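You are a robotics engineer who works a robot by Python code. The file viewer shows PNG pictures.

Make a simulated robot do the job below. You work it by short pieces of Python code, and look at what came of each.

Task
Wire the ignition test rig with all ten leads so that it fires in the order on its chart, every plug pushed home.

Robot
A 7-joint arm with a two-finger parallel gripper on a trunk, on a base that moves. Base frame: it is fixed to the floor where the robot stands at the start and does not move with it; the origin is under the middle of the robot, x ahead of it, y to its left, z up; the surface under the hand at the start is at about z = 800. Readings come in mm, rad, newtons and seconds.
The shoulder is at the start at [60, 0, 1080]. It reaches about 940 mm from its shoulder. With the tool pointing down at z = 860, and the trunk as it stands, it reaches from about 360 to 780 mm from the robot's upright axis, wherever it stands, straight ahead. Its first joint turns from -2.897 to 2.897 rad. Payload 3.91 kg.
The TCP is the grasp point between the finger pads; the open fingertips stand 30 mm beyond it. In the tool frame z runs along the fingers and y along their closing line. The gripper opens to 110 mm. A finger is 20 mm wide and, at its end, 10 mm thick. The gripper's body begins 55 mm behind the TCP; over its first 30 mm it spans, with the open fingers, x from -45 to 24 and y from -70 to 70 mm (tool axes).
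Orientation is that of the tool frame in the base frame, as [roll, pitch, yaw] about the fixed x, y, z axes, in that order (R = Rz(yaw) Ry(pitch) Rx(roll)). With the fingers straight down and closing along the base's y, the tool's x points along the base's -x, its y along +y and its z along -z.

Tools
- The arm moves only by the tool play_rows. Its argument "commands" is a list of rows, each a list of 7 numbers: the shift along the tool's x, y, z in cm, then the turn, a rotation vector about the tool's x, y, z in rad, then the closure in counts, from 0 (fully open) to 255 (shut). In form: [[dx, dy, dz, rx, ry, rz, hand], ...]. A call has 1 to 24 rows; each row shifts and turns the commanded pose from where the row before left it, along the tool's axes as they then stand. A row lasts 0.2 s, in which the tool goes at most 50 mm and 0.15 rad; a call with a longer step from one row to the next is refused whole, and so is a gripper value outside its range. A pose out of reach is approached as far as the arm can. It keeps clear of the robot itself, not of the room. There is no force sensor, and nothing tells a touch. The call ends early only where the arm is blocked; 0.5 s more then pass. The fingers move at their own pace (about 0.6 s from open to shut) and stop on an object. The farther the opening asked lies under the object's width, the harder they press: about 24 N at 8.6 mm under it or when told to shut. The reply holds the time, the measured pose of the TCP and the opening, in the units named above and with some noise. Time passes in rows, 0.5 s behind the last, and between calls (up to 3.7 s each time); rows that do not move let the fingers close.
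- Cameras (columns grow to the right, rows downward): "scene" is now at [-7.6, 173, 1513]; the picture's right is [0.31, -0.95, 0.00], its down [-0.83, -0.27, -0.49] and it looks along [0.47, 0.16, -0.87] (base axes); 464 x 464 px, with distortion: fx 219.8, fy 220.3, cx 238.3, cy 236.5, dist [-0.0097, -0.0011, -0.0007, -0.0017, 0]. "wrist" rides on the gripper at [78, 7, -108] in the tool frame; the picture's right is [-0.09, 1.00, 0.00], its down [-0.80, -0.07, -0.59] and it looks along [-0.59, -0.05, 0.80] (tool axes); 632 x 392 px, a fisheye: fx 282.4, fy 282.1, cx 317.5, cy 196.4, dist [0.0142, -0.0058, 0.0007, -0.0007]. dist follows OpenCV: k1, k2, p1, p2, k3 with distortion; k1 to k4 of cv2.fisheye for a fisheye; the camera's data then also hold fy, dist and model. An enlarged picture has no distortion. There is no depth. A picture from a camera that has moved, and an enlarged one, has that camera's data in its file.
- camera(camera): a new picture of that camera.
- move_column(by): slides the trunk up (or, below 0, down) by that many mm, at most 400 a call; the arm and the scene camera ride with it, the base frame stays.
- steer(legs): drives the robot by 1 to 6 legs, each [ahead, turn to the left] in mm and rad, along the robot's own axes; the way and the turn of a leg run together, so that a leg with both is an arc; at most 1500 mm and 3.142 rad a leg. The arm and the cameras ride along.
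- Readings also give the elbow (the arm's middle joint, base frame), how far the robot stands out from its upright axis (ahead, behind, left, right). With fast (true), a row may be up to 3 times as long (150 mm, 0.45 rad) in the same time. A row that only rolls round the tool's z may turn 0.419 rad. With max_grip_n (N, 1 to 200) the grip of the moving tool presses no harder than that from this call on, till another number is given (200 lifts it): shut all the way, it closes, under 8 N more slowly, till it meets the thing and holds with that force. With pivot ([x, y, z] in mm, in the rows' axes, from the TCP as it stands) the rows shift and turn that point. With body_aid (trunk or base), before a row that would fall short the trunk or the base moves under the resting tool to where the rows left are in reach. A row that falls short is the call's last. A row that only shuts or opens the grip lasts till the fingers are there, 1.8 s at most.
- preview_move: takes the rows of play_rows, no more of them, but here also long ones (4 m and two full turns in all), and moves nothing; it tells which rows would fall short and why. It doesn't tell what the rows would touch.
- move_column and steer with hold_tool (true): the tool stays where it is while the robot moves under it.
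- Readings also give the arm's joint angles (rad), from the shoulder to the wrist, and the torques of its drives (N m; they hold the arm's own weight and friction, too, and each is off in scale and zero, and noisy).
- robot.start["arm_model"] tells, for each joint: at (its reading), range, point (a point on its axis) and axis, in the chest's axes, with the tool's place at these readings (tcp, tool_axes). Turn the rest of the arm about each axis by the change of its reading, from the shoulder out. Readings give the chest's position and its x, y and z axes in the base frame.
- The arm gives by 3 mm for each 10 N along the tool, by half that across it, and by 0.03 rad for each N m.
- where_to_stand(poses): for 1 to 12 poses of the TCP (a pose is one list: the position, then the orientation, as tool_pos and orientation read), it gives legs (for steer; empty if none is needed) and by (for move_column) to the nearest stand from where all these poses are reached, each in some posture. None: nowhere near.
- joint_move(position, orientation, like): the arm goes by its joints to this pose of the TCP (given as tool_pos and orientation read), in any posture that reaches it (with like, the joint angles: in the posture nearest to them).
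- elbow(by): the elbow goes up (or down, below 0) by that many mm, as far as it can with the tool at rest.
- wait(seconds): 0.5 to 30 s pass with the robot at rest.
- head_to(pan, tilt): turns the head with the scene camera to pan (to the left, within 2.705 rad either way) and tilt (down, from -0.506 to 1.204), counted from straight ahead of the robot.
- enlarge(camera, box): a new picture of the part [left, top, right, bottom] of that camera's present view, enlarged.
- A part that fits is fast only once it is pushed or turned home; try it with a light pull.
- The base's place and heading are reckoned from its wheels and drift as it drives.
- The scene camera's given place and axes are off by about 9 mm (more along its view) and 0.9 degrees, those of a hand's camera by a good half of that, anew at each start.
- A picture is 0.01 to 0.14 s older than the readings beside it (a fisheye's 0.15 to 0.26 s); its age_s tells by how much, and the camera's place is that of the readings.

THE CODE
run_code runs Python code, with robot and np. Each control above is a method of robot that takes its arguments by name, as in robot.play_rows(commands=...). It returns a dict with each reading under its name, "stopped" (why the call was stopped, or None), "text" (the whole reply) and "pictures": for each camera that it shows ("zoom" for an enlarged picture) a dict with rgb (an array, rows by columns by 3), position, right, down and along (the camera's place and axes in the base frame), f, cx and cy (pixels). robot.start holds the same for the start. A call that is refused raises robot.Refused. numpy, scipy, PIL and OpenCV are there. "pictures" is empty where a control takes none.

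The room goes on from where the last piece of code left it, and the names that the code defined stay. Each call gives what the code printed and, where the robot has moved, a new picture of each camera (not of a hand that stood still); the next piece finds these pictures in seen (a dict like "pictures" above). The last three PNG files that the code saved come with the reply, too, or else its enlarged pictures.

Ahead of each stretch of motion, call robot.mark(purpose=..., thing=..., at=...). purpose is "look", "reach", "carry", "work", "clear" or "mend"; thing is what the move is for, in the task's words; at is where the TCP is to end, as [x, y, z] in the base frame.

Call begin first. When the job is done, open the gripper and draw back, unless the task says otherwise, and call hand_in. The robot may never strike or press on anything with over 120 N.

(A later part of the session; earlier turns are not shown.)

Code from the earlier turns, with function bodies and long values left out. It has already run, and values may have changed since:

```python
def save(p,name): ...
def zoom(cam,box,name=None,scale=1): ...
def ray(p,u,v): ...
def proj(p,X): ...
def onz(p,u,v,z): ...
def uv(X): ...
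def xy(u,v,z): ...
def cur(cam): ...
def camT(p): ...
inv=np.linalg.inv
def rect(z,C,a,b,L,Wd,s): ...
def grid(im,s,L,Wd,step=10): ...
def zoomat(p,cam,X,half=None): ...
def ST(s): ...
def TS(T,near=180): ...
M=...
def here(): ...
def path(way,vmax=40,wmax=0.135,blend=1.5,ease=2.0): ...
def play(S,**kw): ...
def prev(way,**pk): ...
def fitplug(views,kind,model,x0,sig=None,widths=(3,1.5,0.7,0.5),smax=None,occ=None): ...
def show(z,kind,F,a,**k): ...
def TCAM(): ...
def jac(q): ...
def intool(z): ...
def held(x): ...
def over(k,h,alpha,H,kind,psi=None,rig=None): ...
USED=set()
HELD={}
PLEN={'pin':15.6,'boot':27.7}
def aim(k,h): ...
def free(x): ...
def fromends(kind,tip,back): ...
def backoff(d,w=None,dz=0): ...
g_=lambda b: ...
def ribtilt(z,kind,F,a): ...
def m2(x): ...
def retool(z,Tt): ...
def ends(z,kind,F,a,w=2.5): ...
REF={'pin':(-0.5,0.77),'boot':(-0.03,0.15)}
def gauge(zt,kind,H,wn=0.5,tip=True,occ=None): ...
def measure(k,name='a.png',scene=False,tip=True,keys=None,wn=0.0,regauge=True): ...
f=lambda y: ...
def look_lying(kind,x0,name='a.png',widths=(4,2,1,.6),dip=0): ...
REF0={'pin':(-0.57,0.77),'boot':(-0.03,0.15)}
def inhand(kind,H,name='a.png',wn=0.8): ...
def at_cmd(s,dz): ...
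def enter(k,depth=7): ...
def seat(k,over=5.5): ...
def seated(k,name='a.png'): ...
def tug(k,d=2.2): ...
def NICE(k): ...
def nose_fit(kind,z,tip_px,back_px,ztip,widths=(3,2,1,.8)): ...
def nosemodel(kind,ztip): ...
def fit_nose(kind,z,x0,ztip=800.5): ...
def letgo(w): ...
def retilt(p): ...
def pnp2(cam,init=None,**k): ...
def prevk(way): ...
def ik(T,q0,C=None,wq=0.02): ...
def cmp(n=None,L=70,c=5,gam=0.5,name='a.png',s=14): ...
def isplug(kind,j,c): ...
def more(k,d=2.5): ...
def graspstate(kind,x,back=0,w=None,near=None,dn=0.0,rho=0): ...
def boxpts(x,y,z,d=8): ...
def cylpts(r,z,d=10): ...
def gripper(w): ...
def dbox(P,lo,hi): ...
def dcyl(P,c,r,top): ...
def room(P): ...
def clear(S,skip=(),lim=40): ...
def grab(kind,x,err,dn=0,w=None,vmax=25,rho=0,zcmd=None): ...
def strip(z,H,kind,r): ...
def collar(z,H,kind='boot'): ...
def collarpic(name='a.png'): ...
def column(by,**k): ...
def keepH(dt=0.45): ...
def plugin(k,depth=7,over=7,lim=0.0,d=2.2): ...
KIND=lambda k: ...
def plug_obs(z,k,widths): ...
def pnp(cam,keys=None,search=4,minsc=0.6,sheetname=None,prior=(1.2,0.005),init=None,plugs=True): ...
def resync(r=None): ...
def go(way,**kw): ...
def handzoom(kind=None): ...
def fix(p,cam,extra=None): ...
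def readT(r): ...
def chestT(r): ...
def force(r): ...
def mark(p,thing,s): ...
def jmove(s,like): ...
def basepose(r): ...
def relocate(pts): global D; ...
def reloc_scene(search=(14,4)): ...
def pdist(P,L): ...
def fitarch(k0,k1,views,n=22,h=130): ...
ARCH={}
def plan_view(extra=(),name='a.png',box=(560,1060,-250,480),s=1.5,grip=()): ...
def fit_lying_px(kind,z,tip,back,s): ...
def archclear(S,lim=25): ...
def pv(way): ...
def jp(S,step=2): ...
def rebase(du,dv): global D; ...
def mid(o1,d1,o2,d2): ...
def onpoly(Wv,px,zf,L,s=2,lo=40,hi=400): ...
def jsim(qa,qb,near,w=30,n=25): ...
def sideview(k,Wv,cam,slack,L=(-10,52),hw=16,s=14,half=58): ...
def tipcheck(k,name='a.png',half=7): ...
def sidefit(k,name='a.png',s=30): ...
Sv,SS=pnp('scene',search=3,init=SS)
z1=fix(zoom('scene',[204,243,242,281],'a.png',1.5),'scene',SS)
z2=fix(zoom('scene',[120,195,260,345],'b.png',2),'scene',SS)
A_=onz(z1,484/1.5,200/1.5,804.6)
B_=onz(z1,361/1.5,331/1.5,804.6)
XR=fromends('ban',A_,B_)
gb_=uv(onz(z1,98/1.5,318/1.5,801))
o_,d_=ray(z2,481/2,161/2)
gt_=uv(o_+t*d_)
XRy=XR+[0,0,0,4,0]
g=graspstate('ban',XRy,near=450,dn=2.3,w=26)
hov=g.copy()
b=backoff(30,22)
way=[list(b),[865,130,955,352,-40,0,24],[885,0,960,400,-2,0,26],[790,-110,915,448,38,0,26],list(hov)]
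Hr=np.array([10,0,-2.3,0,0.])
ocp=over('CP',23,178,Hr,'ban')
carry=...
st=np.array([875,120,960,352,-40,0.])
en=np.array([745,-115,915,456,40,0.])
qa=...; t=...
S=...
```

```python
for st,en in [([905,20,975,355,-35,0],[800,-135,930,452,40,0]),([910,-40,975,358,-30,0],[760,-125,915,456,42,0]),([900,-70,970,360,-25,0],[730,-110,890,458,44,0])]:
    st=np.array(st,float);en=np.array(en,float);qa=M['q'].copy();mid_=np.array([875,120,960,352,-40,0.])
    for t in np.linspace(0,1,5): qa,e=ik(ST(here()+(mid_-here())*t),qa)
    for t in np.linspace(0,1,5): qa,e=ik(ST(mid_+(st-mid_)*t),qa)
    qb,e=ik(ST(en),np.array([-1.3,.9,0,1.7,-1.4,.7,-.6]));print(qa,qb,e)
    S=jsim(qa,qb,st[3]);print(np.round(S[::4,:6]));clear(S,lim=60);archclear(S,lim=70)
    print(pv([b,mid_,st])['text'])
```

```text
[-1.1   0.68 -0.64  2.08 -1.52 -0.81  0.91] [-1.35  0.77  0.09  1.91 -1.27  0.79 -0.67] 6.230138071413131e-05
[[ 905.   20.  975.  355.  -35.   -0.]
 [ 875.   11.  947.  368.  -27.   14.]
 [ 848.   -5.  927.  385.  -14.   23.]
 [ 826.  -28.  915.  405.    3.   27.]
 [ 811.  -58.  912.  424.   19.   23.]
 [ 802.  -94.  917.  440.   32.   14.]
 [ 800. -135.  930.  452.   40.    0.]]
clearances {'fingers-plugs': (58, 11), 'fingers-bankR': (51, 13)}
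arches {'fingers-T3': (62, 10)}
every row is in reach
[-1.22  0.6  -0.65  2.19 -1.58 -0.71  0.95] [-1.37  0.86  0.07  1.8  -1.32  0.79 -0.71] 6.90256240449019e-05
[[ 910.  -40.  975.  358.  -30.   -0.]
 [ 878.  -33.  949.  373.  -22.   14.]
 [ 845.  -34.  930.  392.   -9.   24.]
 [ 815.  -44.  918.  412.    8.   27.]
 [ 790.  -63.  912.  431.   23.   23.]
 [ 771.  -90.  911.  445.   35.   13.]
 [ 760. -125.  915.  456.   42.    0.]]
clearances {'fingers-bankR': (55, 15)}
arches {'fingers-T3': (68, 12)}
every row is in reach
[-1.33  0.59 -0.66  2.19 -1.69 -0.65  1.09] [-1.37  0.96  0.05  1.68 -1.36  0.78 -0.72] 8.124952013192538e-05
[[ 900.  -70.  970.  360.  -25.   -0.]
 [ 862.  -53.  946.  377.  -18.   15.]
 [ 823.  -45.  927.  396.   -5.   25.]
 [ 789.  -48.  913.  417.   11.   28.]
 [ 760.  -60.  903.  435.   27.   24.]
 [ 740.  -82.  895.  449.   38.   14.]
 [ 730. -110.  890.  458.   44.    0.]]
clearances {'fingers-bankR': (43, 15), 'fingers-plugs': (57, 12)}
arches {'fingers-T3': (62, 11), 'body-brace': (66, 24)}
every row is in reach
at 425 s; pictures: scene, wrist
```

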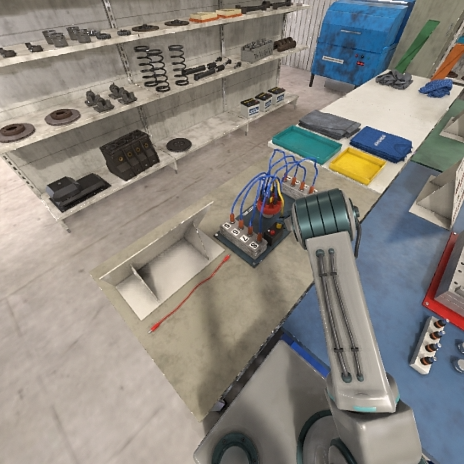

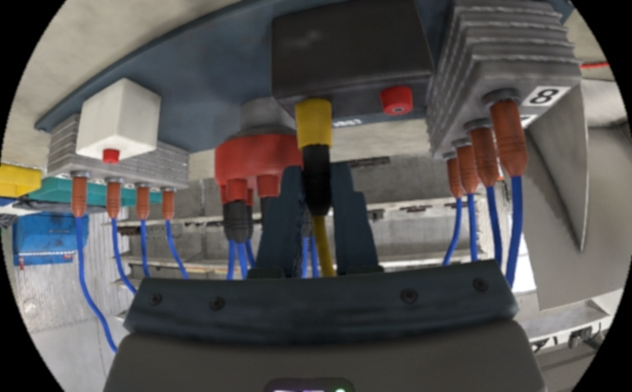

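```python
st=[910,-40,975,358,-30,0,26];en=np.array([760,-125,915,456,42,0.])
mark('clear','yellow plug in the coil tower',st)
HELD['d']=6.0;letgo(22)
r=go([list(backoff(32,22)),[872,115,958,352,-40,0,24],st],vmax=38)
qb,e=ik(ST(en),np.array([-1.3,.9,0,1.7,-1.4,.7,-.6]));S=jsim(M['q'],qb,358);clear(S,lim=50);archclear(S,lim=60)
mark('reach','near plug of the red lead',g)
r=jmove(en,qb)
if not r['stopped']:
    r=go([list(hov)],vmax=32)
    Wv=fix(cur('wrist'),'wrist');z=fix(zoomat(Wv,'wrist',free(XR)[0]-8*free(XR)[1],44),'wrist');save(show(z,'ban',*free(XR),pad=140,size=600),'a.png')
    print(TS(camT(Wv)@inv(TCAM()),M['psi'])-here())
zc=zoom('scene',[205,135,325,265],'c.png',2)
```

```text
rows 2 cmd [774.48 153.18 913.15 348.   -47.73   0.23] meas-cmd [ 0.55 -0.83  0.45  0.19  0.05  0.14] w 22.2 q [-0.93  1.08 -0.49  1.49 -1.25 -0.82  1.01] chest z 1162.0
rows 10 cmd [910. -40. 975. 358. -30.   0.] meas-cmd [ 0.14  1.07 -0.2  -0.31  0.09  0.13] w 26.2 q [-1.22  0.6  -0.65  2.19 -1.57 -0.71  0.94] chest z 1164.1
clearances {}
arches {}
None meas-cmd [-0.68  0.28  0.72  0.14  0.06 -0.07] q [-1.37  0.86  0.07  1.8  -1.32  0.78 -0.71] 430.8
rows 5 cmd [695.36 -89.16 858.   459.93  45.     0.  ] meas-cmd [ 2.16 -1.81  0.09 -0.38 -0.25  0.02] w 26.2 q [-1.36  1.09  0.04  1.52 -1.38  0.77 -0.78] chest z 1165.0
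[ 1.4  -0.29  0.03 -0.37 -0.35 -0.01]
at 432 s; pictures: scene, wrist, a.png, c.png
```

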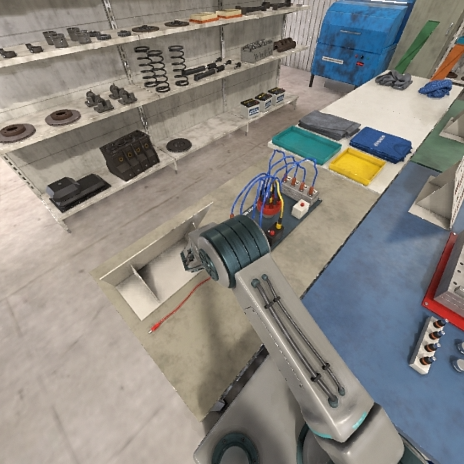

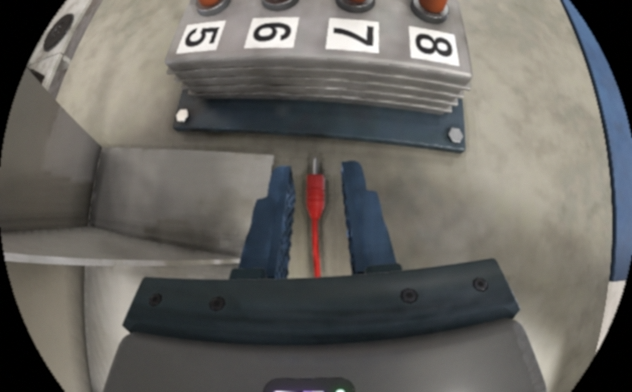

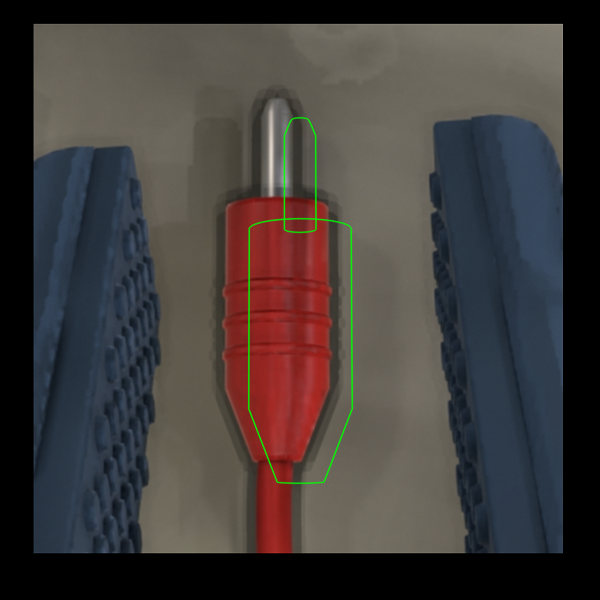

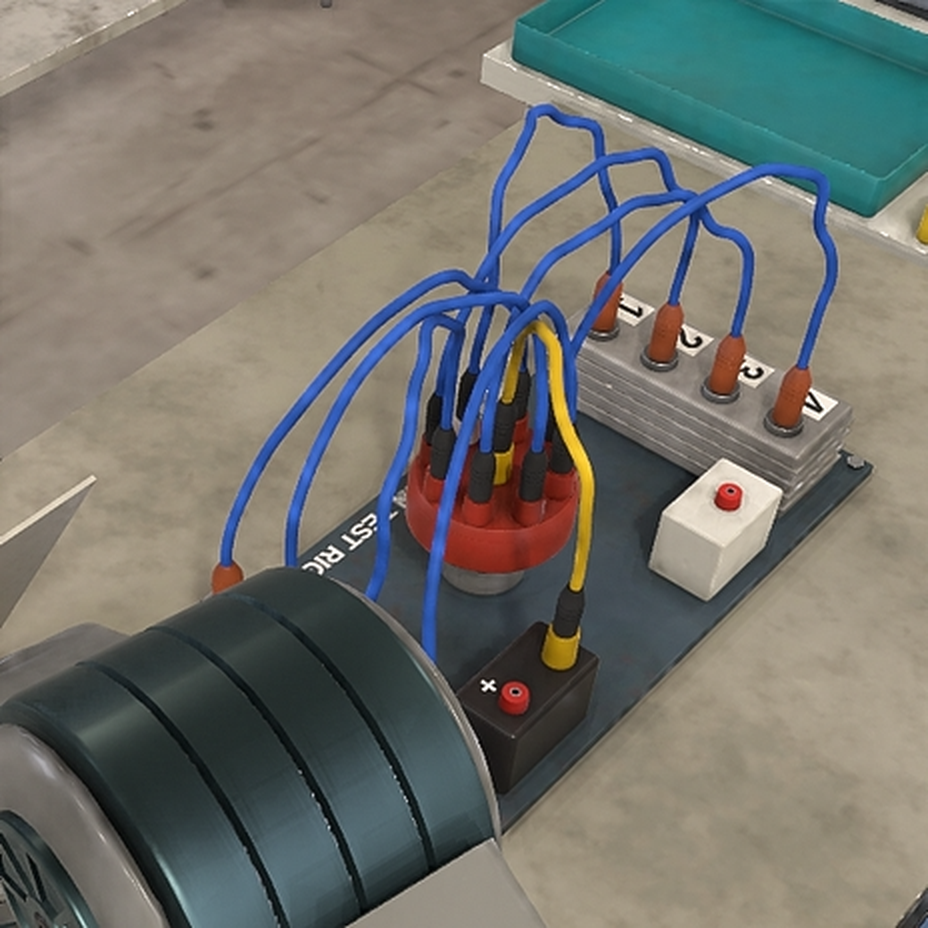

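```python
def fitban(z,x0,widths=(4,2,1,.6)):
    x=np.array(x0,float)
    y,q=fitplug([z],'ban',lambda y:free([y[0],y[1],x[2],y[2],x[4]]),x[[0,1,3]],widths=widths);x[[0,1,3]]=y;return x,q
err=TS(camT(Wv)@inv(TCAM()),M['psi'])-here()
x,q=fitban(z,XR+[-3,2.5,0.4,0,0],(2,1,.6));print(x,q,ends(z,'ban',*free(x)))
save(show(z,'ban',*free(x),pad=100,size=600),'a.png');ZH=z;XH=x.copy()
zb=fix(zoom('wrist',[130,140,290,280],'b.png'),'wrist')
print('plate corner',uv(onz(Wv,274,155,801)))
print([np.round(proj(Wv,xy(*(p_+[-3,2.5,0])))[0]) for p_ in(gb_,gb_*.75+gt_*.25,gb_*.5+gt_*.5)])
F,a=free(x);v=z['position']-F;e=np.cross(a,v);e/=np.linalg.norm(e);save(grid(rect(z,F-8*a,a,e,56,20,24),24,56,20,2),'c.png')
```

```text
[690.51 -77.16 805.    96.08   0.  ] (190, 0.0349798249137454, 0.8421052631578947) (np.float64(-0.05800521850587646), np.float64(0.4677903068065433))
plate corner [655.6 -61.8 801. ]
[array([248., 261.]), array([201., 263.]), array([129., 265.])]
at 432 s; pictures: a.png, b.png, c.png
```

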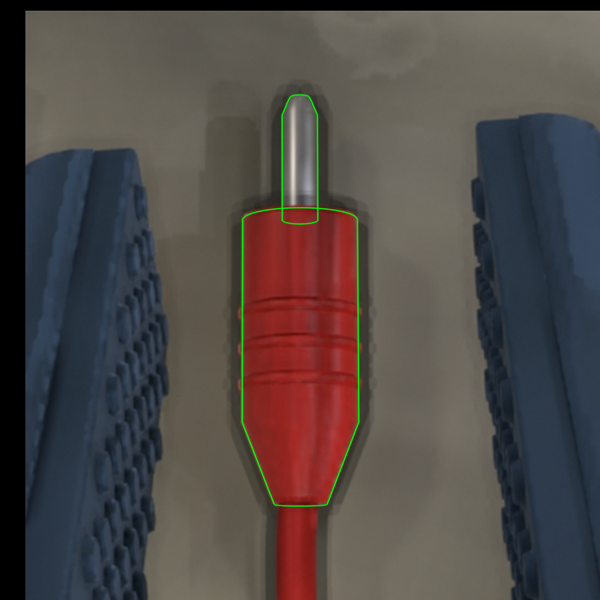

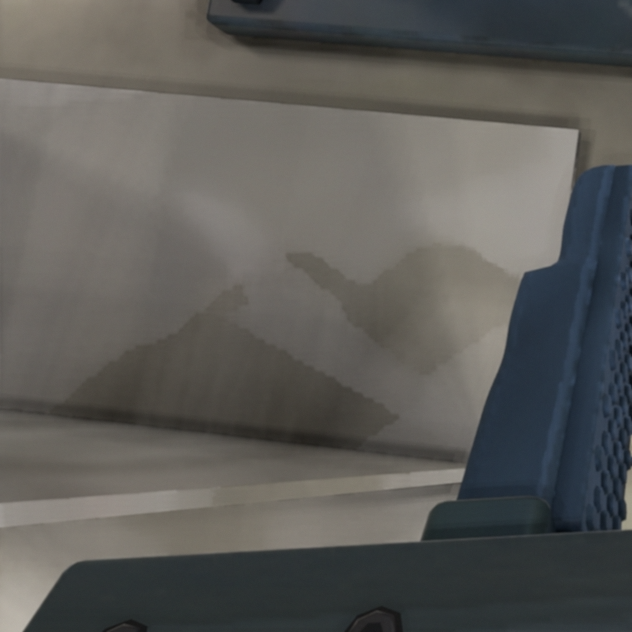

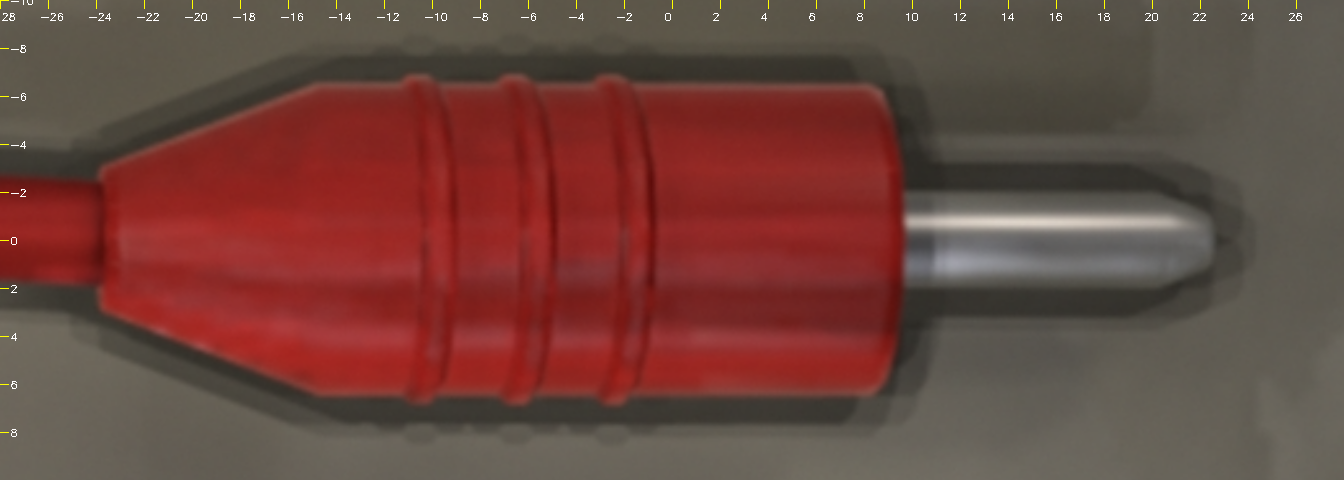

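```python
REF0['ban']=(-0.06,0.47);REF['ban']=(-0.06,0.47)
r=grab('ban',x+[0,0,0,3.5,0],err*[.8,1,1,0,0,0],dn=2.1,w=22,vmax=20)
HELD.clear();HELD['kind']='ban';zt=handzoom();n0=805.1-(here()[2]+TS(readT(r),M['psi'])[2]-here()[2]);print('n from height',n0)
f_=lambda y:held([y[0],y[1],n0,0,y[2]]);y,q=fitplug([zt],'ban',f_,[10,0,-2],widths=(3,2,1,.6));H=np.array([y[0],y[1],n0,0,y[2]]);print(H,q,ends(zt,'ban',*held(H)))
HELD.update(H=H,H0=H.copy(),zt0=zt);save(show(zt,'ban',*held(H),size=600),'a.png')
```

```text
rows 6 cmd [691.06 -86.73 807.07 459.58  45.     0.  ] meas-cmd [ 0.88  0.69  0.13 -0.01 -0.25 -0.06] w 11.4 q [-1.36  1.21  0.02  1.43 -1.4   0.75 -0.73] chest z 1165.0
F [ 1.18 -0.26  0.48]
n from height -2.0937299245833856
[ 8.65 -0.06 -2.09  0.    0.56] (189, 0.13810281929001345, 0.5714285714285714) (np.float64(-0.031327670812624095), np.float64(0.3066644859313784))
at 434 s; pictures: scene, wrist, a.png
```

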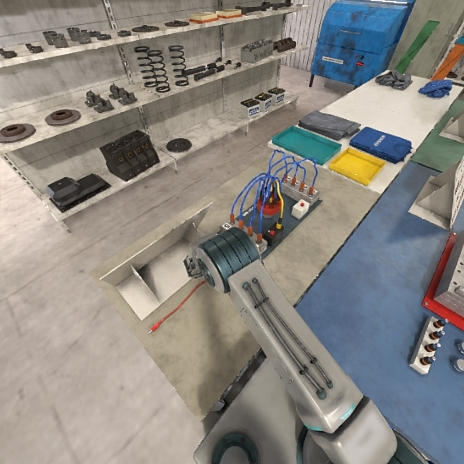

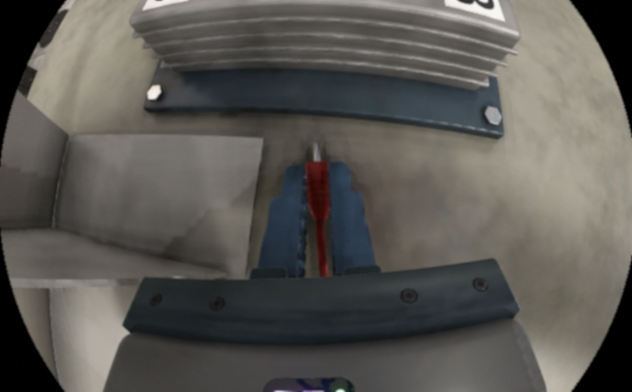

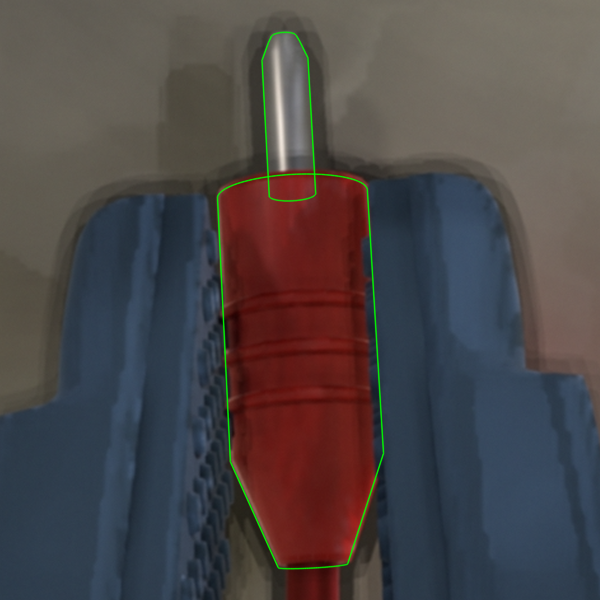

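```python
ocp=over('CP',PLEN['ban']+8,178,HELD['H'],'ban');ocp[:3]+=[-1,0,1];print(ocp)
carry=[[703,-88,835,459,43],[800,-105,868,450,30],[925,-40,895,425,0],[965,95,915,390,-30],[865,108,920,362,-44],list(ocp)]
S=path(carry);S[:,6]=12;clear(S,lim=30);archclear(S,lim=30);jp(S,2);prev(carry)
```

```text
[781.1  104.81 911.26 358.   -45.     0.56]
clearances {'fingers-table': (9, 0), 'fingers-towers': (25, 22), 'fingers-plugs': (23, 22)}
arches {'body-brace': (11, 0), 'fingers-TC': (28, 22)}
0 [696. -87. 815. 459.  44.] [-1.36  1.19  0.03  1.45 -1.39  0.75 -0.73] 0.0
2 [747. -96. 850. 455.  37.] [-1.28  1.02  0.08  1.66 -1.31  0.7  -0.76] 0.0
4 [814. -97. 871. 447.  27.] [-1.12  0.88  0.17  1.84 -1.16  0.63 -0.84] 0.0
6 [863. -72. 882. 437.  15.] [-0.85  0.82  0.3   1.89 -0.94  0.59 -1.03] 0.0
8 [910. -47. 892. 428.   3.] [-0.53  0.8   0.46  1.92 -0.74  0.58 -1.24] 0.0
10 [934.  -8. 900. 417.  -7.] [-0.27  0.86  0.6   1.86 -0.56  0.64 -1.39] 0.0
12 [947.  36. 906. 405. -17.] [-0.07  0.94  0.7   1.75 -0.41  0.7  -1.47] 0.0
14 [960.  79. 913. 394. -27.] [ 0.09  1.04  0.78  1.66 -0.29  0.72 -1.52] 0.0
16 [933.  99. 917. 381. -34.] [ 0.13  1.09  0.82  1.64 -0.19  0.61 -1.45] 0.0
18 [884. 105. 919. 368. -41.] [ 0.11  1.12  0.85  1.68 -0.09  0.38 -1.33] 0.0
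20 [819. 106. 915. 360. -45.] [-0.02  1.15  0.82  1.64 -0.02  0.21 -1.23] 0.0
22 [781. 105. 911. 358. -45.] [-0.12  1.17  0.79  1.57  0.    0.17 -1.18] 0.0
23 every row is in reach
at 434 s; pictures: scene, wrist
```

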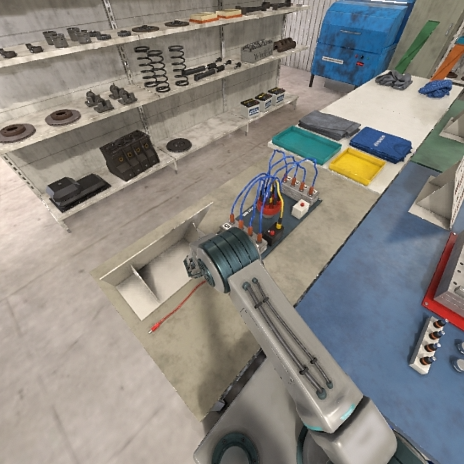

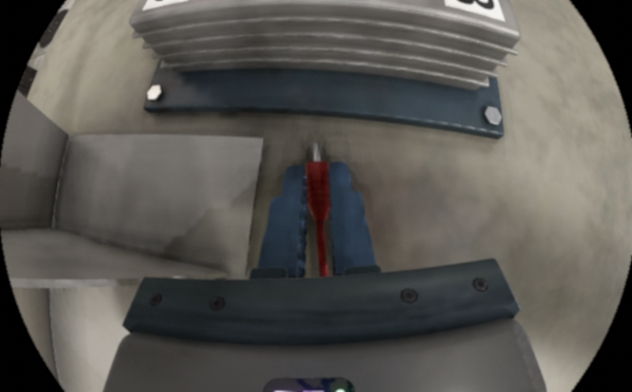

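```python
mark('carry','plug of the red lead to the + socket of the coil',ocp)
r=go(carry,vmax=38)
HELD.pop('slack',None)
off=measure('CP',regauge=False,name=None);cmp(name='b.png',L=60,c=2,s=17)
Sv,SS=pnp('scene',search=3,init=SS);sidefit('CP')
zc=zoom('scene',[205,175,335,325],'c.png',2)
```

```text
rows 23 cmd [781.1  104.81 911.26 358.   -45.     0.56] meas-cmd [-1.33 -0.21  0.86  0.04 -0.1   0.19] w 11.4 q [-0.12  1.16  0.79  1.57  0.02  0.17 -1.2 ] chest z 1165.0
pnp wrist ['t2', 't4', 'w1', 'w2', 'w3', 'w8', 'V12', 'cy', 'CP'] med 0.25 max 0.44 slack [-0.38 -1.43 -3.65] [ 6.2   1.68 -2.98]
tool-cmd [ 3.27  0.73 -1.16  0.31  0.15  0.2 ] 
tip-sock [2.34 0.8  7.84] face-sock [ 2.3   0.75 22.04] lean deg [0.16 0.19] F [-0.18  0.34 -0.58]
pnp scene ['V12', 'CP'] med 0.04 max 0.05 slack [ 6.68  3.02 -3.58] [ 0.22 -0.64 -0.58]
right per mm toward wrist camera -0.7800762111677072 e [-0.87 -0.49 -0.  ] hole 2.4566616402386527
at 439 s; pictures: scene, wrist, b.png, a.png, c.png
```

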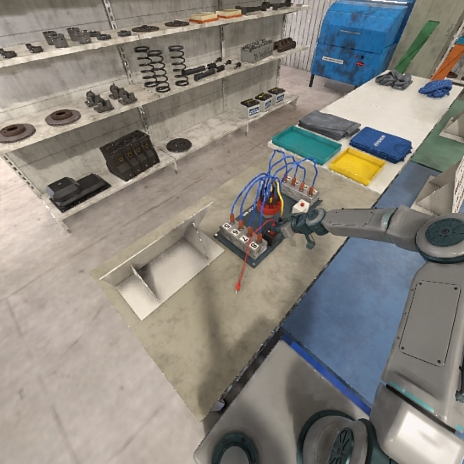

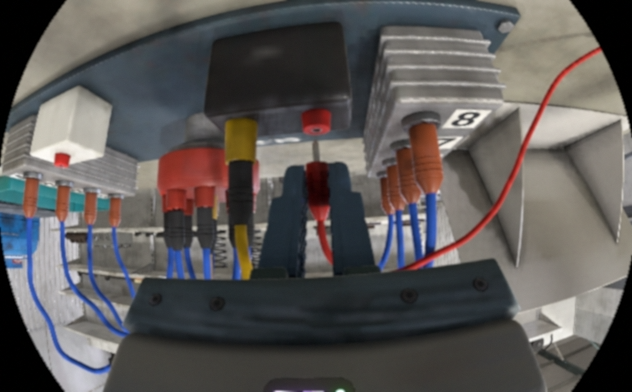

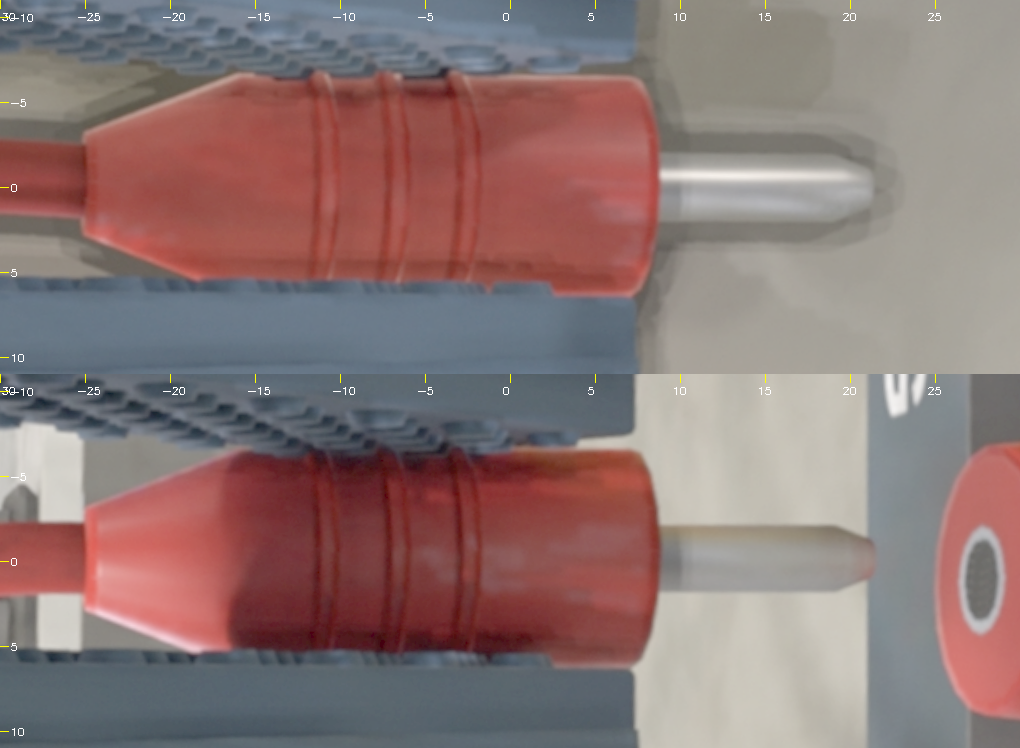

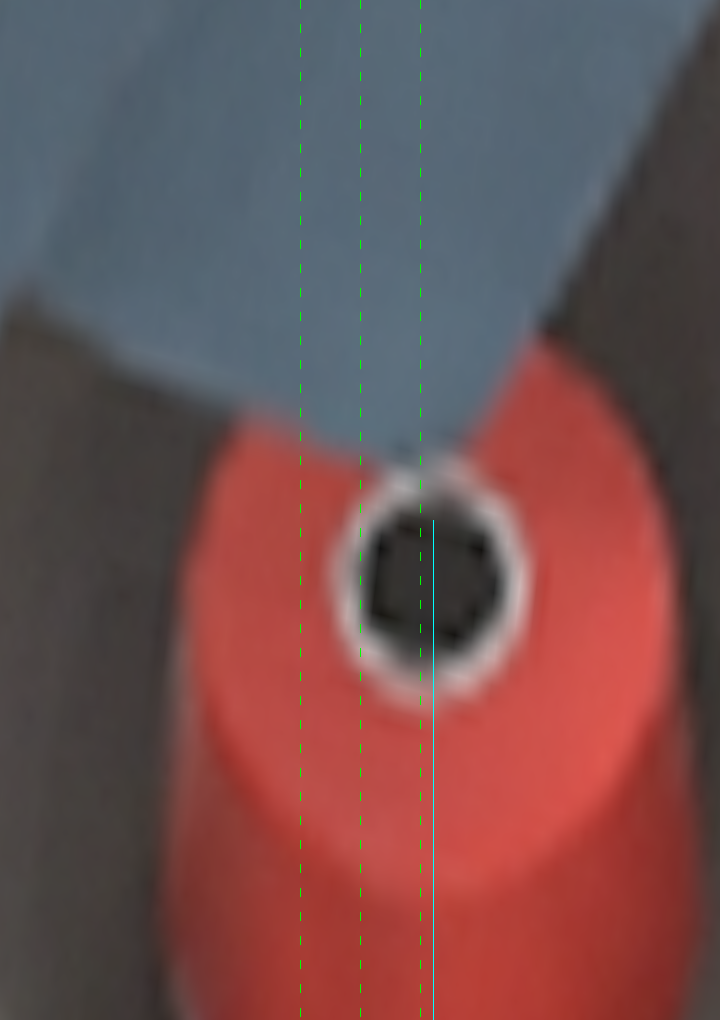

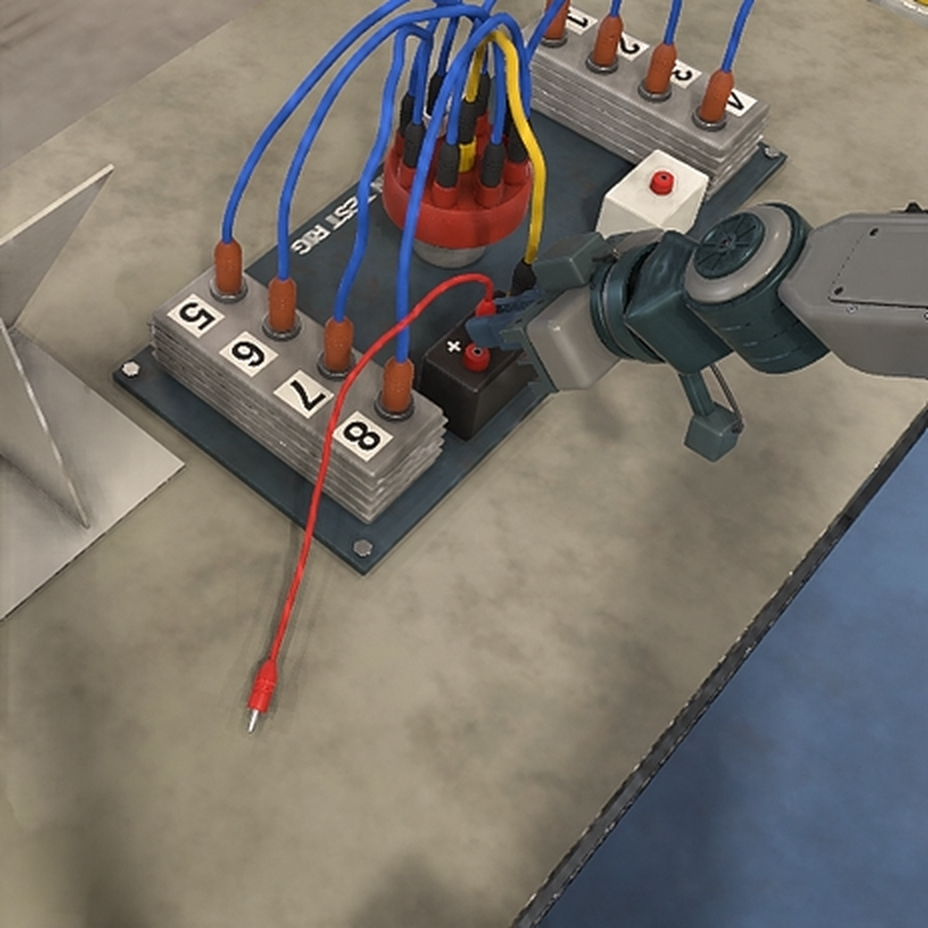

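```python
def regauge_side():
    H=HELD['H'];f_=lambda y:held([H[0],y[0],H[2],H[3],y[1]]);y,q=fitplug([HELD['zt']],'ban',f_,[H[1],H[4]],widths=(1,.6));H[1],H[4]=y;print(H,q,ends(HELD['zt'],'ban',*held(H)))
regauge_side();HELD['H'][0]+=0.1
off=measure('CP',regauge=False,name=None)
mark('work','push the red plug into the + socket of the coil',at_cmd(aim('CP',0),-14.2))
r=play(np.array([at_cmd(aim('CP',5.5),0),at_cmd(aim('CP',3.0),0),at_cmd(aim('CP',1.6),0)]))
off=measure('CP',regauge=False);cmp(name='b.png',L=60,c=2,s=17)
```

```text
[ 8.65 -0.12 -2.09  0.   -0.35] (164, 0.1305779431208724, 0.5548780487804879) (np.float64(0.26407738208768905), np.float64(0.43703195333478695))
pnp wrist ['t2', 't4', 'w1', 'w3', 'w8', 'V12', 'cy', 'CP'] med 0.20 max 0.35 slack [-0.31 -1.46 -3.6 ] [ 5.86  1.36 -2.97]
tool-cmd [ 3.22  0.71 -1.15  0.29  0.14  0.2 ] 
tip-sock [2.28 1.06 7.75] face-sock [ 2.24  0.79 21.95] lean deg [0.17 1.11] F [-0.18  0.34 -0.58]
rows 3 cmd [778.89 104.18 905.11 358.   -45.14  -0.55] meas-cmd [ 0.16  0.39  2.14  0.19 -0.02 -0.16] w 11.4 q [-0.12  1.18  0.79  1.55  0.02  0.19 -1.2 ] chest z 1165.0
pnp wrist ['t2', 't4', 'w1', 'w8', 'V12', 'cy', 'CP'] med 0.16 max 0.41 slack [-1.26 -1.45 -2.52] [ 1.5   2.11 -3.66]
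tool-cmd [ 3.15  0.94 -0.88  0.23  0.05 -0.03] 
tip-sock [-0.11  0.12  1.87] face-sock [-0.08  0.18 16.07] lean deg [-0.09 -0.23] F [ 2.21 -1.27  1.47]
at 440 s; pictures: scene, wrist, a.png, b.png
```

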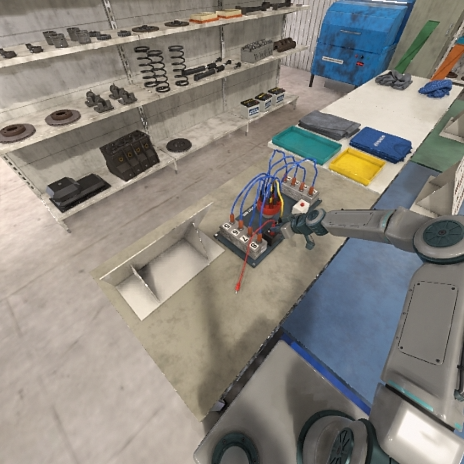

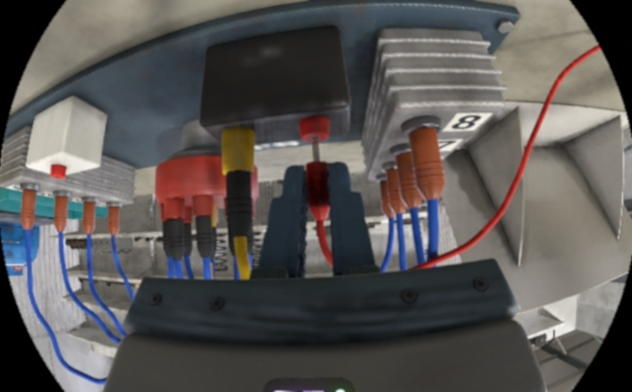

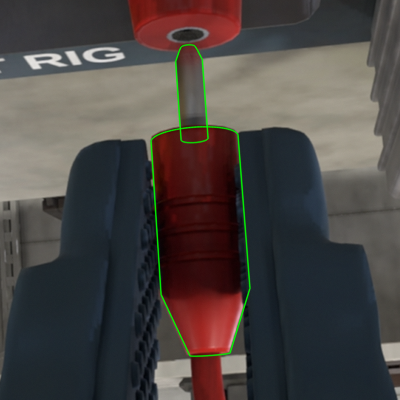

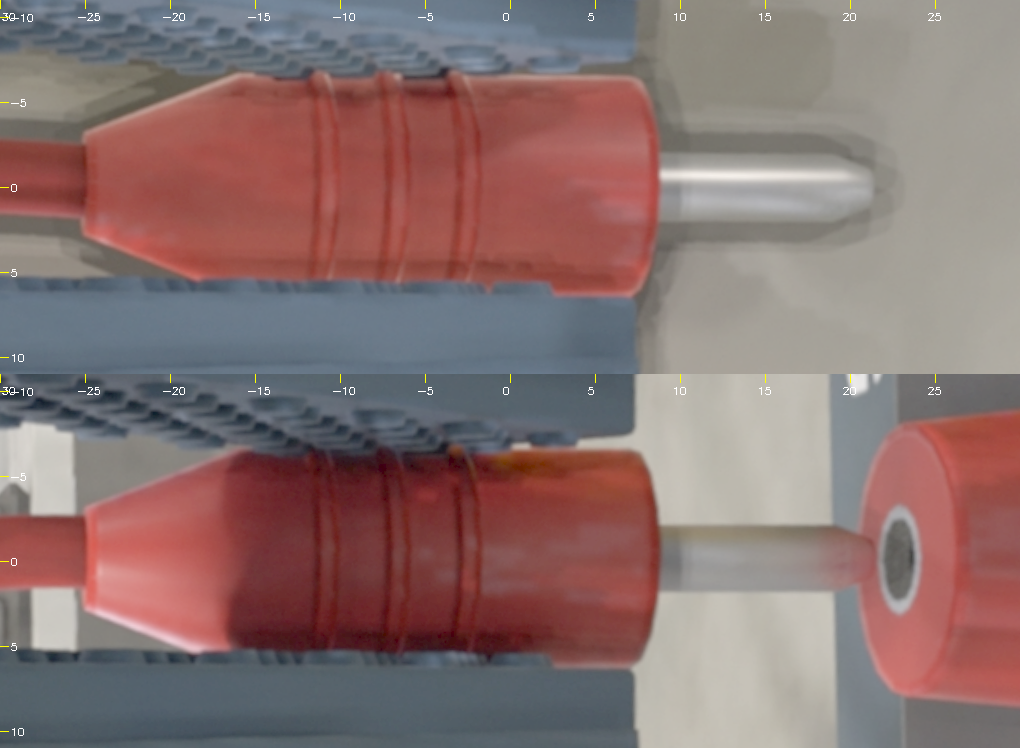

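```python
def enter2(k,depth=5.5):
    s=aim(k,0);HELD['s0']=s;HELD['free']=TS(HELD['Tt'],M['psi'])-here()
    play(np.array([at_cmd(s,x_) for x_ in(0.3,-1.5,-3.5,-depth)]));USED.add(k)
    return measure(k,regauge=False)[2]<-2.5
if enter2('CP'): print('gap',seat('CP',6))
else: print('did not enter')
```

```text
rows 4 cmd [778.96 103.96 897.74 358.   -45.05  -0.31] meas-cmd [ 0.82 -0.01  2.16  0.29  0.01 -0.44] w 11.4 q [-0.12  1.2   0.79  1.54  0.01  0.19 -1.2 ] chest z 1164.0
pnp wrist ['t2', 't4', 'w1', 'w8', 'V12', 'cy'] med 0.19 max 0.25 slack [-0.63 -0.79 -1.76] [ 5.39  0.89 -4.45]
tool-cmd [ 3.29  1.3   1.84  0.31  0.12 -0.3 ] 
tip-sock [ 0.16  0.25 -2.78] face-sock [ 0.14  0.31 11.42] lean deg [ 0.06 -0.27] F [ 3.38 -2.79  3.97]
rows 4 cmd [778.96 103.96 883.04 358.   -45.05  -0.31] meas-cmd [ 1.09  0.07  7.05 -0.15 -0.5   0.17] w 11.4 q [-0.12  1.23  0.79  1.54  0.    0.16 -1.21] chest z 1164.8
slip -0.17
pnp wrist ['t2', 't4', 'w1', 'w2', 'w8', 'cy'] med 0.14 max 0.41 slack [-1.3  -0.3  -1.27] [ 8.06 -0.   -6.7 ]
tool-cmd [ 3.54  1.13  5.29 -0.08 -0.11  0.4 ] 
tip-sock [  0.33   0.37 -13.85] face-sock [0.37 0.26 0.34] lean deg [-0.14  0.44] F [ 2.27 -3.09 14.16]
gap 0.3449089146811275
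at 442 s; pictures: scene, wrist, a.png
```

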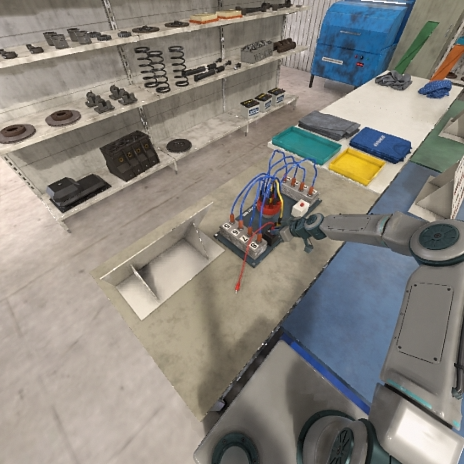

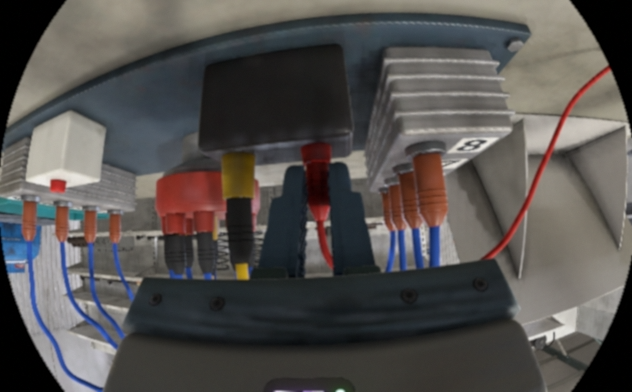

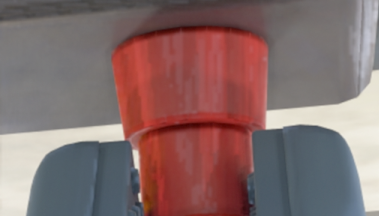

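```python
def seatpic(name='b.png'):
    Wv=intool(cur('wrist'));c=proj(Wv,held(HELD['H'])[0])[0];zz=zoom('wrist',[int(c[0])-24,int(c[1])-26,int(c[0])+24,int(c[1])+22]);im=(255*(zz['rgb'][140:460]/255.)**0.6).astype(np.uint8)
    HELD.setdefault('sp',[]).append(im);save(np.vstack(HELD['sp'][-3:]),name)
seatpic()
print('gap',more('CP',2.5));seatpic()
```

```text
rows 1 cmd [778.96 103.96 880.54 358.   -45.05  -0.31] meas-cmd [ 1.14  0.05  9.6  -0.11 -0.9   0.25] w 11.4 q [-0.12  1.23  0.8   1.54  0.    0.16 -1.22] chest z 1165.0
slip -0.03
pnp wrist ['t2', 't4', 'w1', 'w5', 'w2', 'w3', 'w8', 'cy'] med 0.16 max 1.04 slack [-1.8  -0.21 -3.32] [14.44  1.76 -6.18]
tool-cmd [ 3.73  1.13  7.88 -0.04 -0.09  0.48] 
tip-sock [  0.54   0.4  -13.74] face-sock [0.57 0.27 0.46] lean deg [-0.12  0.51] F [ 4.  -4.7 20.1]
gap 0.46072260241555796
at 443 s; pictures: scene, wrist, a.png, b.png
```

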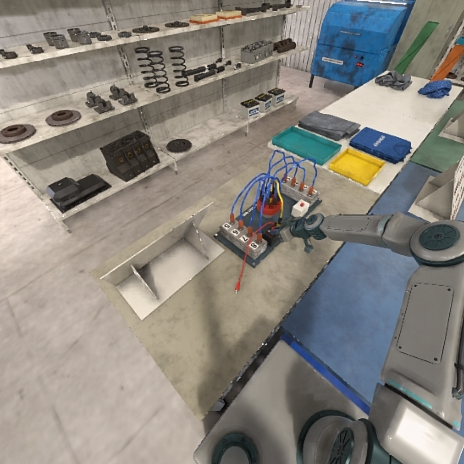

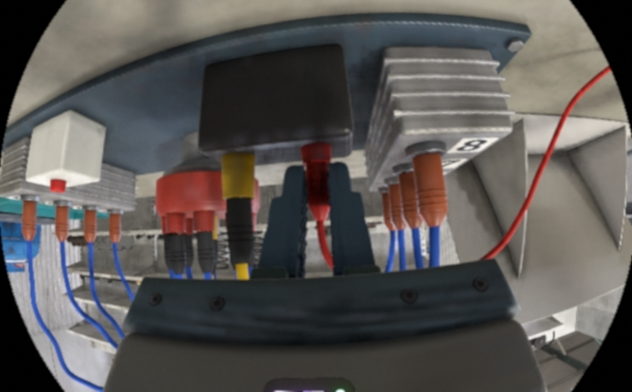

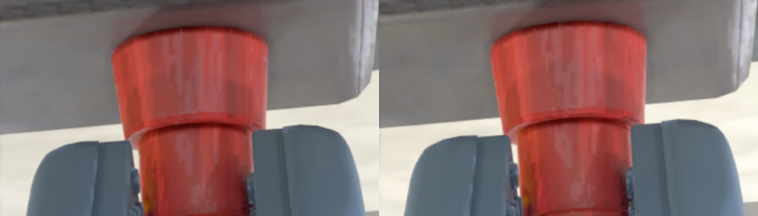

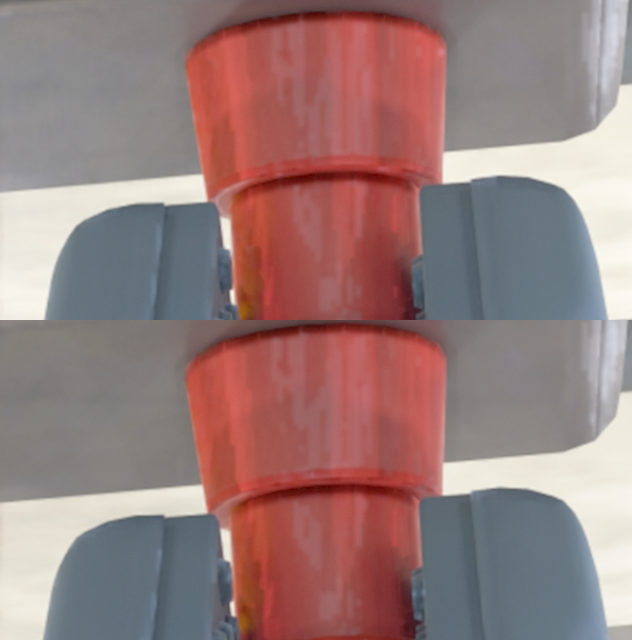

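```python
print('gap after pull',tug('CP',5.5));seatpic()
Sv,SS=pnp('scene',search=3,init=SS)
z1=fix(zoom('scene',[218,268,256,306],'c.png',1.5),'scene',SS)
```

```text
rows 2 cmd [778.96 103.96 894.8  358.   -45.05  -0.31] meas-cmd [-0.08  0.11 -4.47 -0.35  0.47 -0.04] w 11.4 q [-0.13  1.2   0.77  1.55  0.01  0.16 -1.19] chest z 1164.2
slip 0.04
pnp wrist ['t2', 't4', 'w1', 'w5', 'w2', 'w8', 'cy'] med 0.14 max 0.81 slack [-0.59 -1.7  -2.33] [-0.72  2.18 -6.59]
tool-cmd [ 3.58  1.15 -6.36 -0.17  0.33  0.44] 
tip-sock [  0.55   0.41 -13.77] face-sock [0.48 0.29 0.43] lean deg [0.3  0.46] F [ 2.37  0.65 -6.96]
gap after pull 0.42781252685620075
pnp scene ['V12'] med 0.00 max 0.00 slack [ 6.68  3.02 -3.58] [ 0.13 -0.65 -0.56]
at 444 s; pictures: scene, wrist, a.png, b.png, c.png
```

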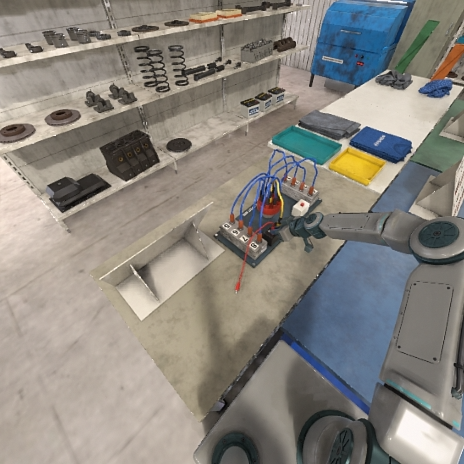

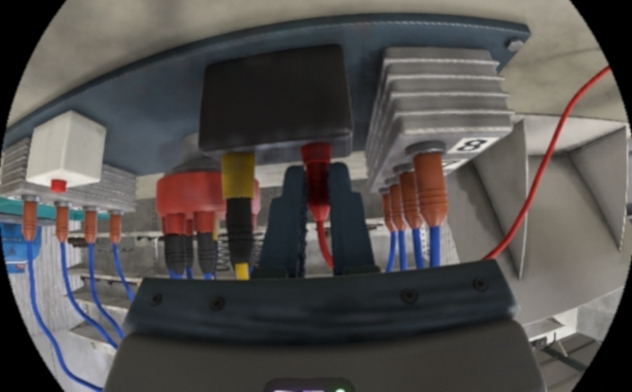

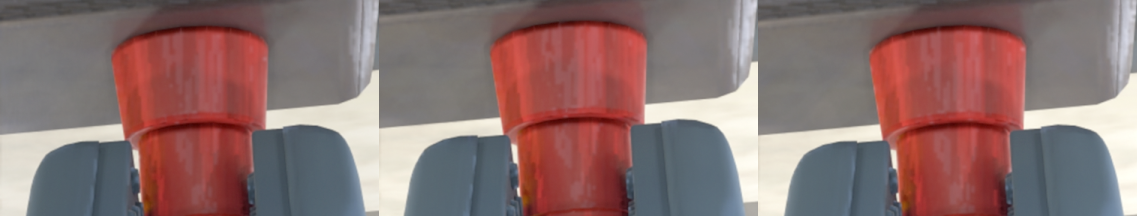

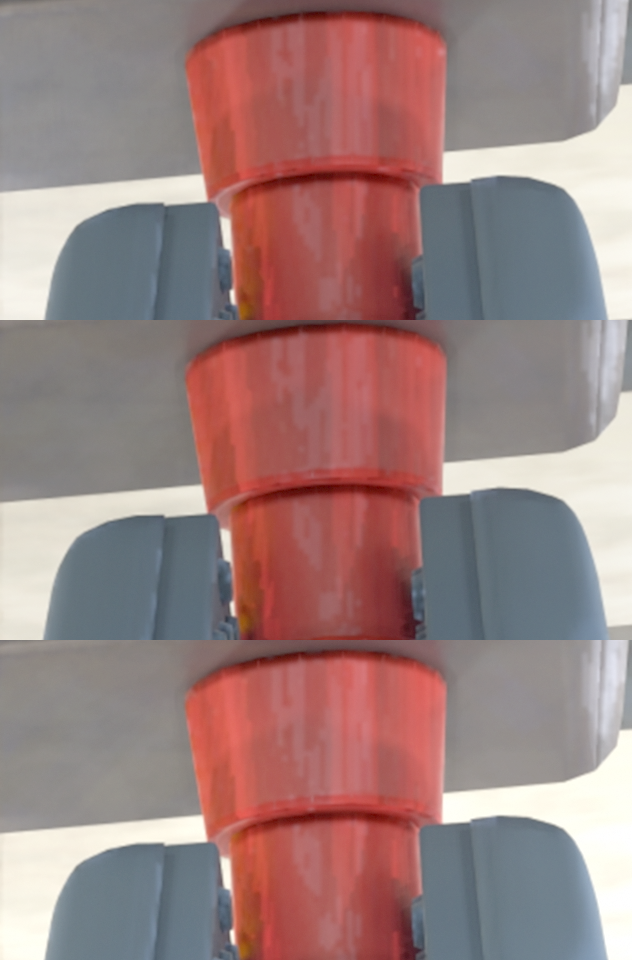

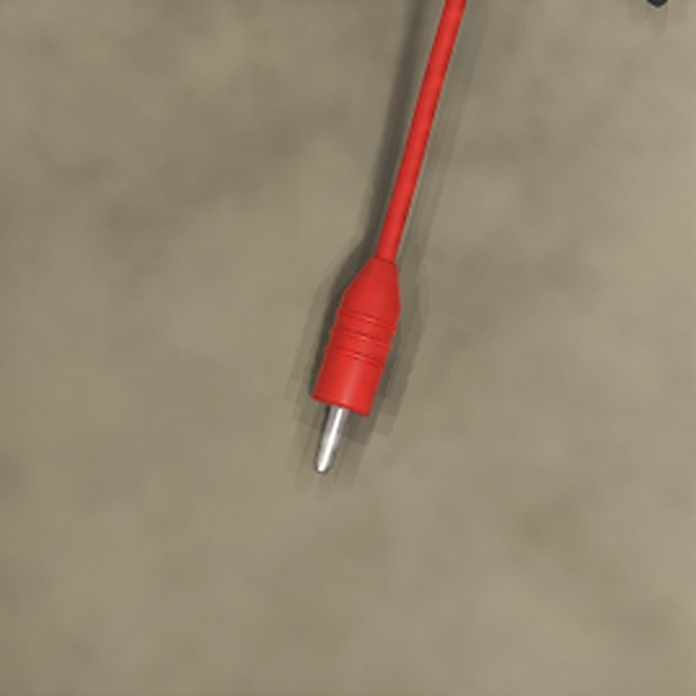

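```python
A_=onz(z1,322/1.5,469/1.5,804.6);B_=onz(z1,387/1.5,260/1.5,804.6);XR2=fromends('ban',A_,B_);XR2[3]%=360;print(XR2,np.linalg.norm(A_-B_))
print(nose_fit('ban',z1,(322/1.5,469/1.5),(387/1.5,260/1.5),802),nose_fit('ban',z1,(322/1.5,469/1.5),(387/1.5,260/1.5),800))
zc=fix(zoom('scene',[205,175,335,325],'c.png',2),'scene',SS)
Wv=fix(cur('wrist'),'wrist',HELD['slack'])
g=graspstate('ban',XR2,near=290,dn=2.2,w=24);hov=g.copy();hov[2]=860
way=[list(backoff(32,20)),[870,85,945,352,-38,0,22],[905,-60,940,320,0,0,24],[850,-160,890,g[3]+5,38,0,24],list(hov)]
S=path(way);clear(list(S[1:])+[g],lim=35);archclear(list(S[1:])+[g],lim=40);jp(S,3)
for al in(130,140,147):
    o=over('V12',22,al,HELD['H0'],'ban');S=[np.r_[o,12],np.r_[o,20]-[0,0,23,0,0,0,0]];print(al);clear(S,lim=30);archclear(S,lim=40)
```

```text
[ 827.6  -168.52  804.6   297.1    -0.  ] 50.092752098176966
[array([ 829.02, -169.61,  810.26,  -68.45,   35.56]), array([ 827.46, -167.92,  805.68,  -64.98,   15.01])] [array([ 828.32, -168.89,  808.1 ,  -68.29,   34.76]), array([ 826.88, -167.33,  803.87,  -65.09,   15.81])]
clearances {'fingers-plugs': (19, 0), 'wrist-plugs': (1, 17), 'fingers-table': (1, 17), 'body-bankR': (7, 17), 'wrist-bankR': (16, 17), 'wrist-towers': (33, 17)}
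arches {'wrist-T6': (-4, 16), 'wrist-T4': (-4, 17), 'wrist-T3': (-4, 17), 'wrist-T1': (22, 17)}
0 [786. 103. 901. 358. -45.] [-0.11  1.18  0.79  1.58  0.01  0.17 -1.2 ] 0.0
3 [868.  78. 943. 351. -36.] [-0.09  0.88  0.66  1.87  0.1   0.12 -1.05] 0.0
6 [887.  13. 943. 336. -19.] [-0.65  0.64  0.13  1.97  0.22  0.23 -0.61] 0.0
9 [902. -53. 939. 322.  -2.] [-1.02  0.64 -0.16  1.93  0.18  0.55 -0.16] 0.0
12 [ 878. -109.  916.  311.   19.] [-1.09  0.83 -0.16  1.68  0.24  0.98  0.08] 0.0
15 [ 844. -157.  883.  301.   39.] [-1.06  1.08 -0.1   1.36  0.37  1.35  0.24] 0.0
17 [ 823. -160.  860.  297.   45.] [-1.03  1.22 -0.07  1.18  0.42  1.48  0.31] 0.0
130
clearances {'fingers-towers': (4, 1), 'fingers-12V': (11, 1)}
arches {}
140
clearances {'fingers-towers': (4, 1), 'fingers-12V': (11, 1)}
arches {}
147
clearances {'fingers-towers': (4, 1), 'fingers-12V': (11, 1)}
arches {}
at 444 s; pictures: c.png
```

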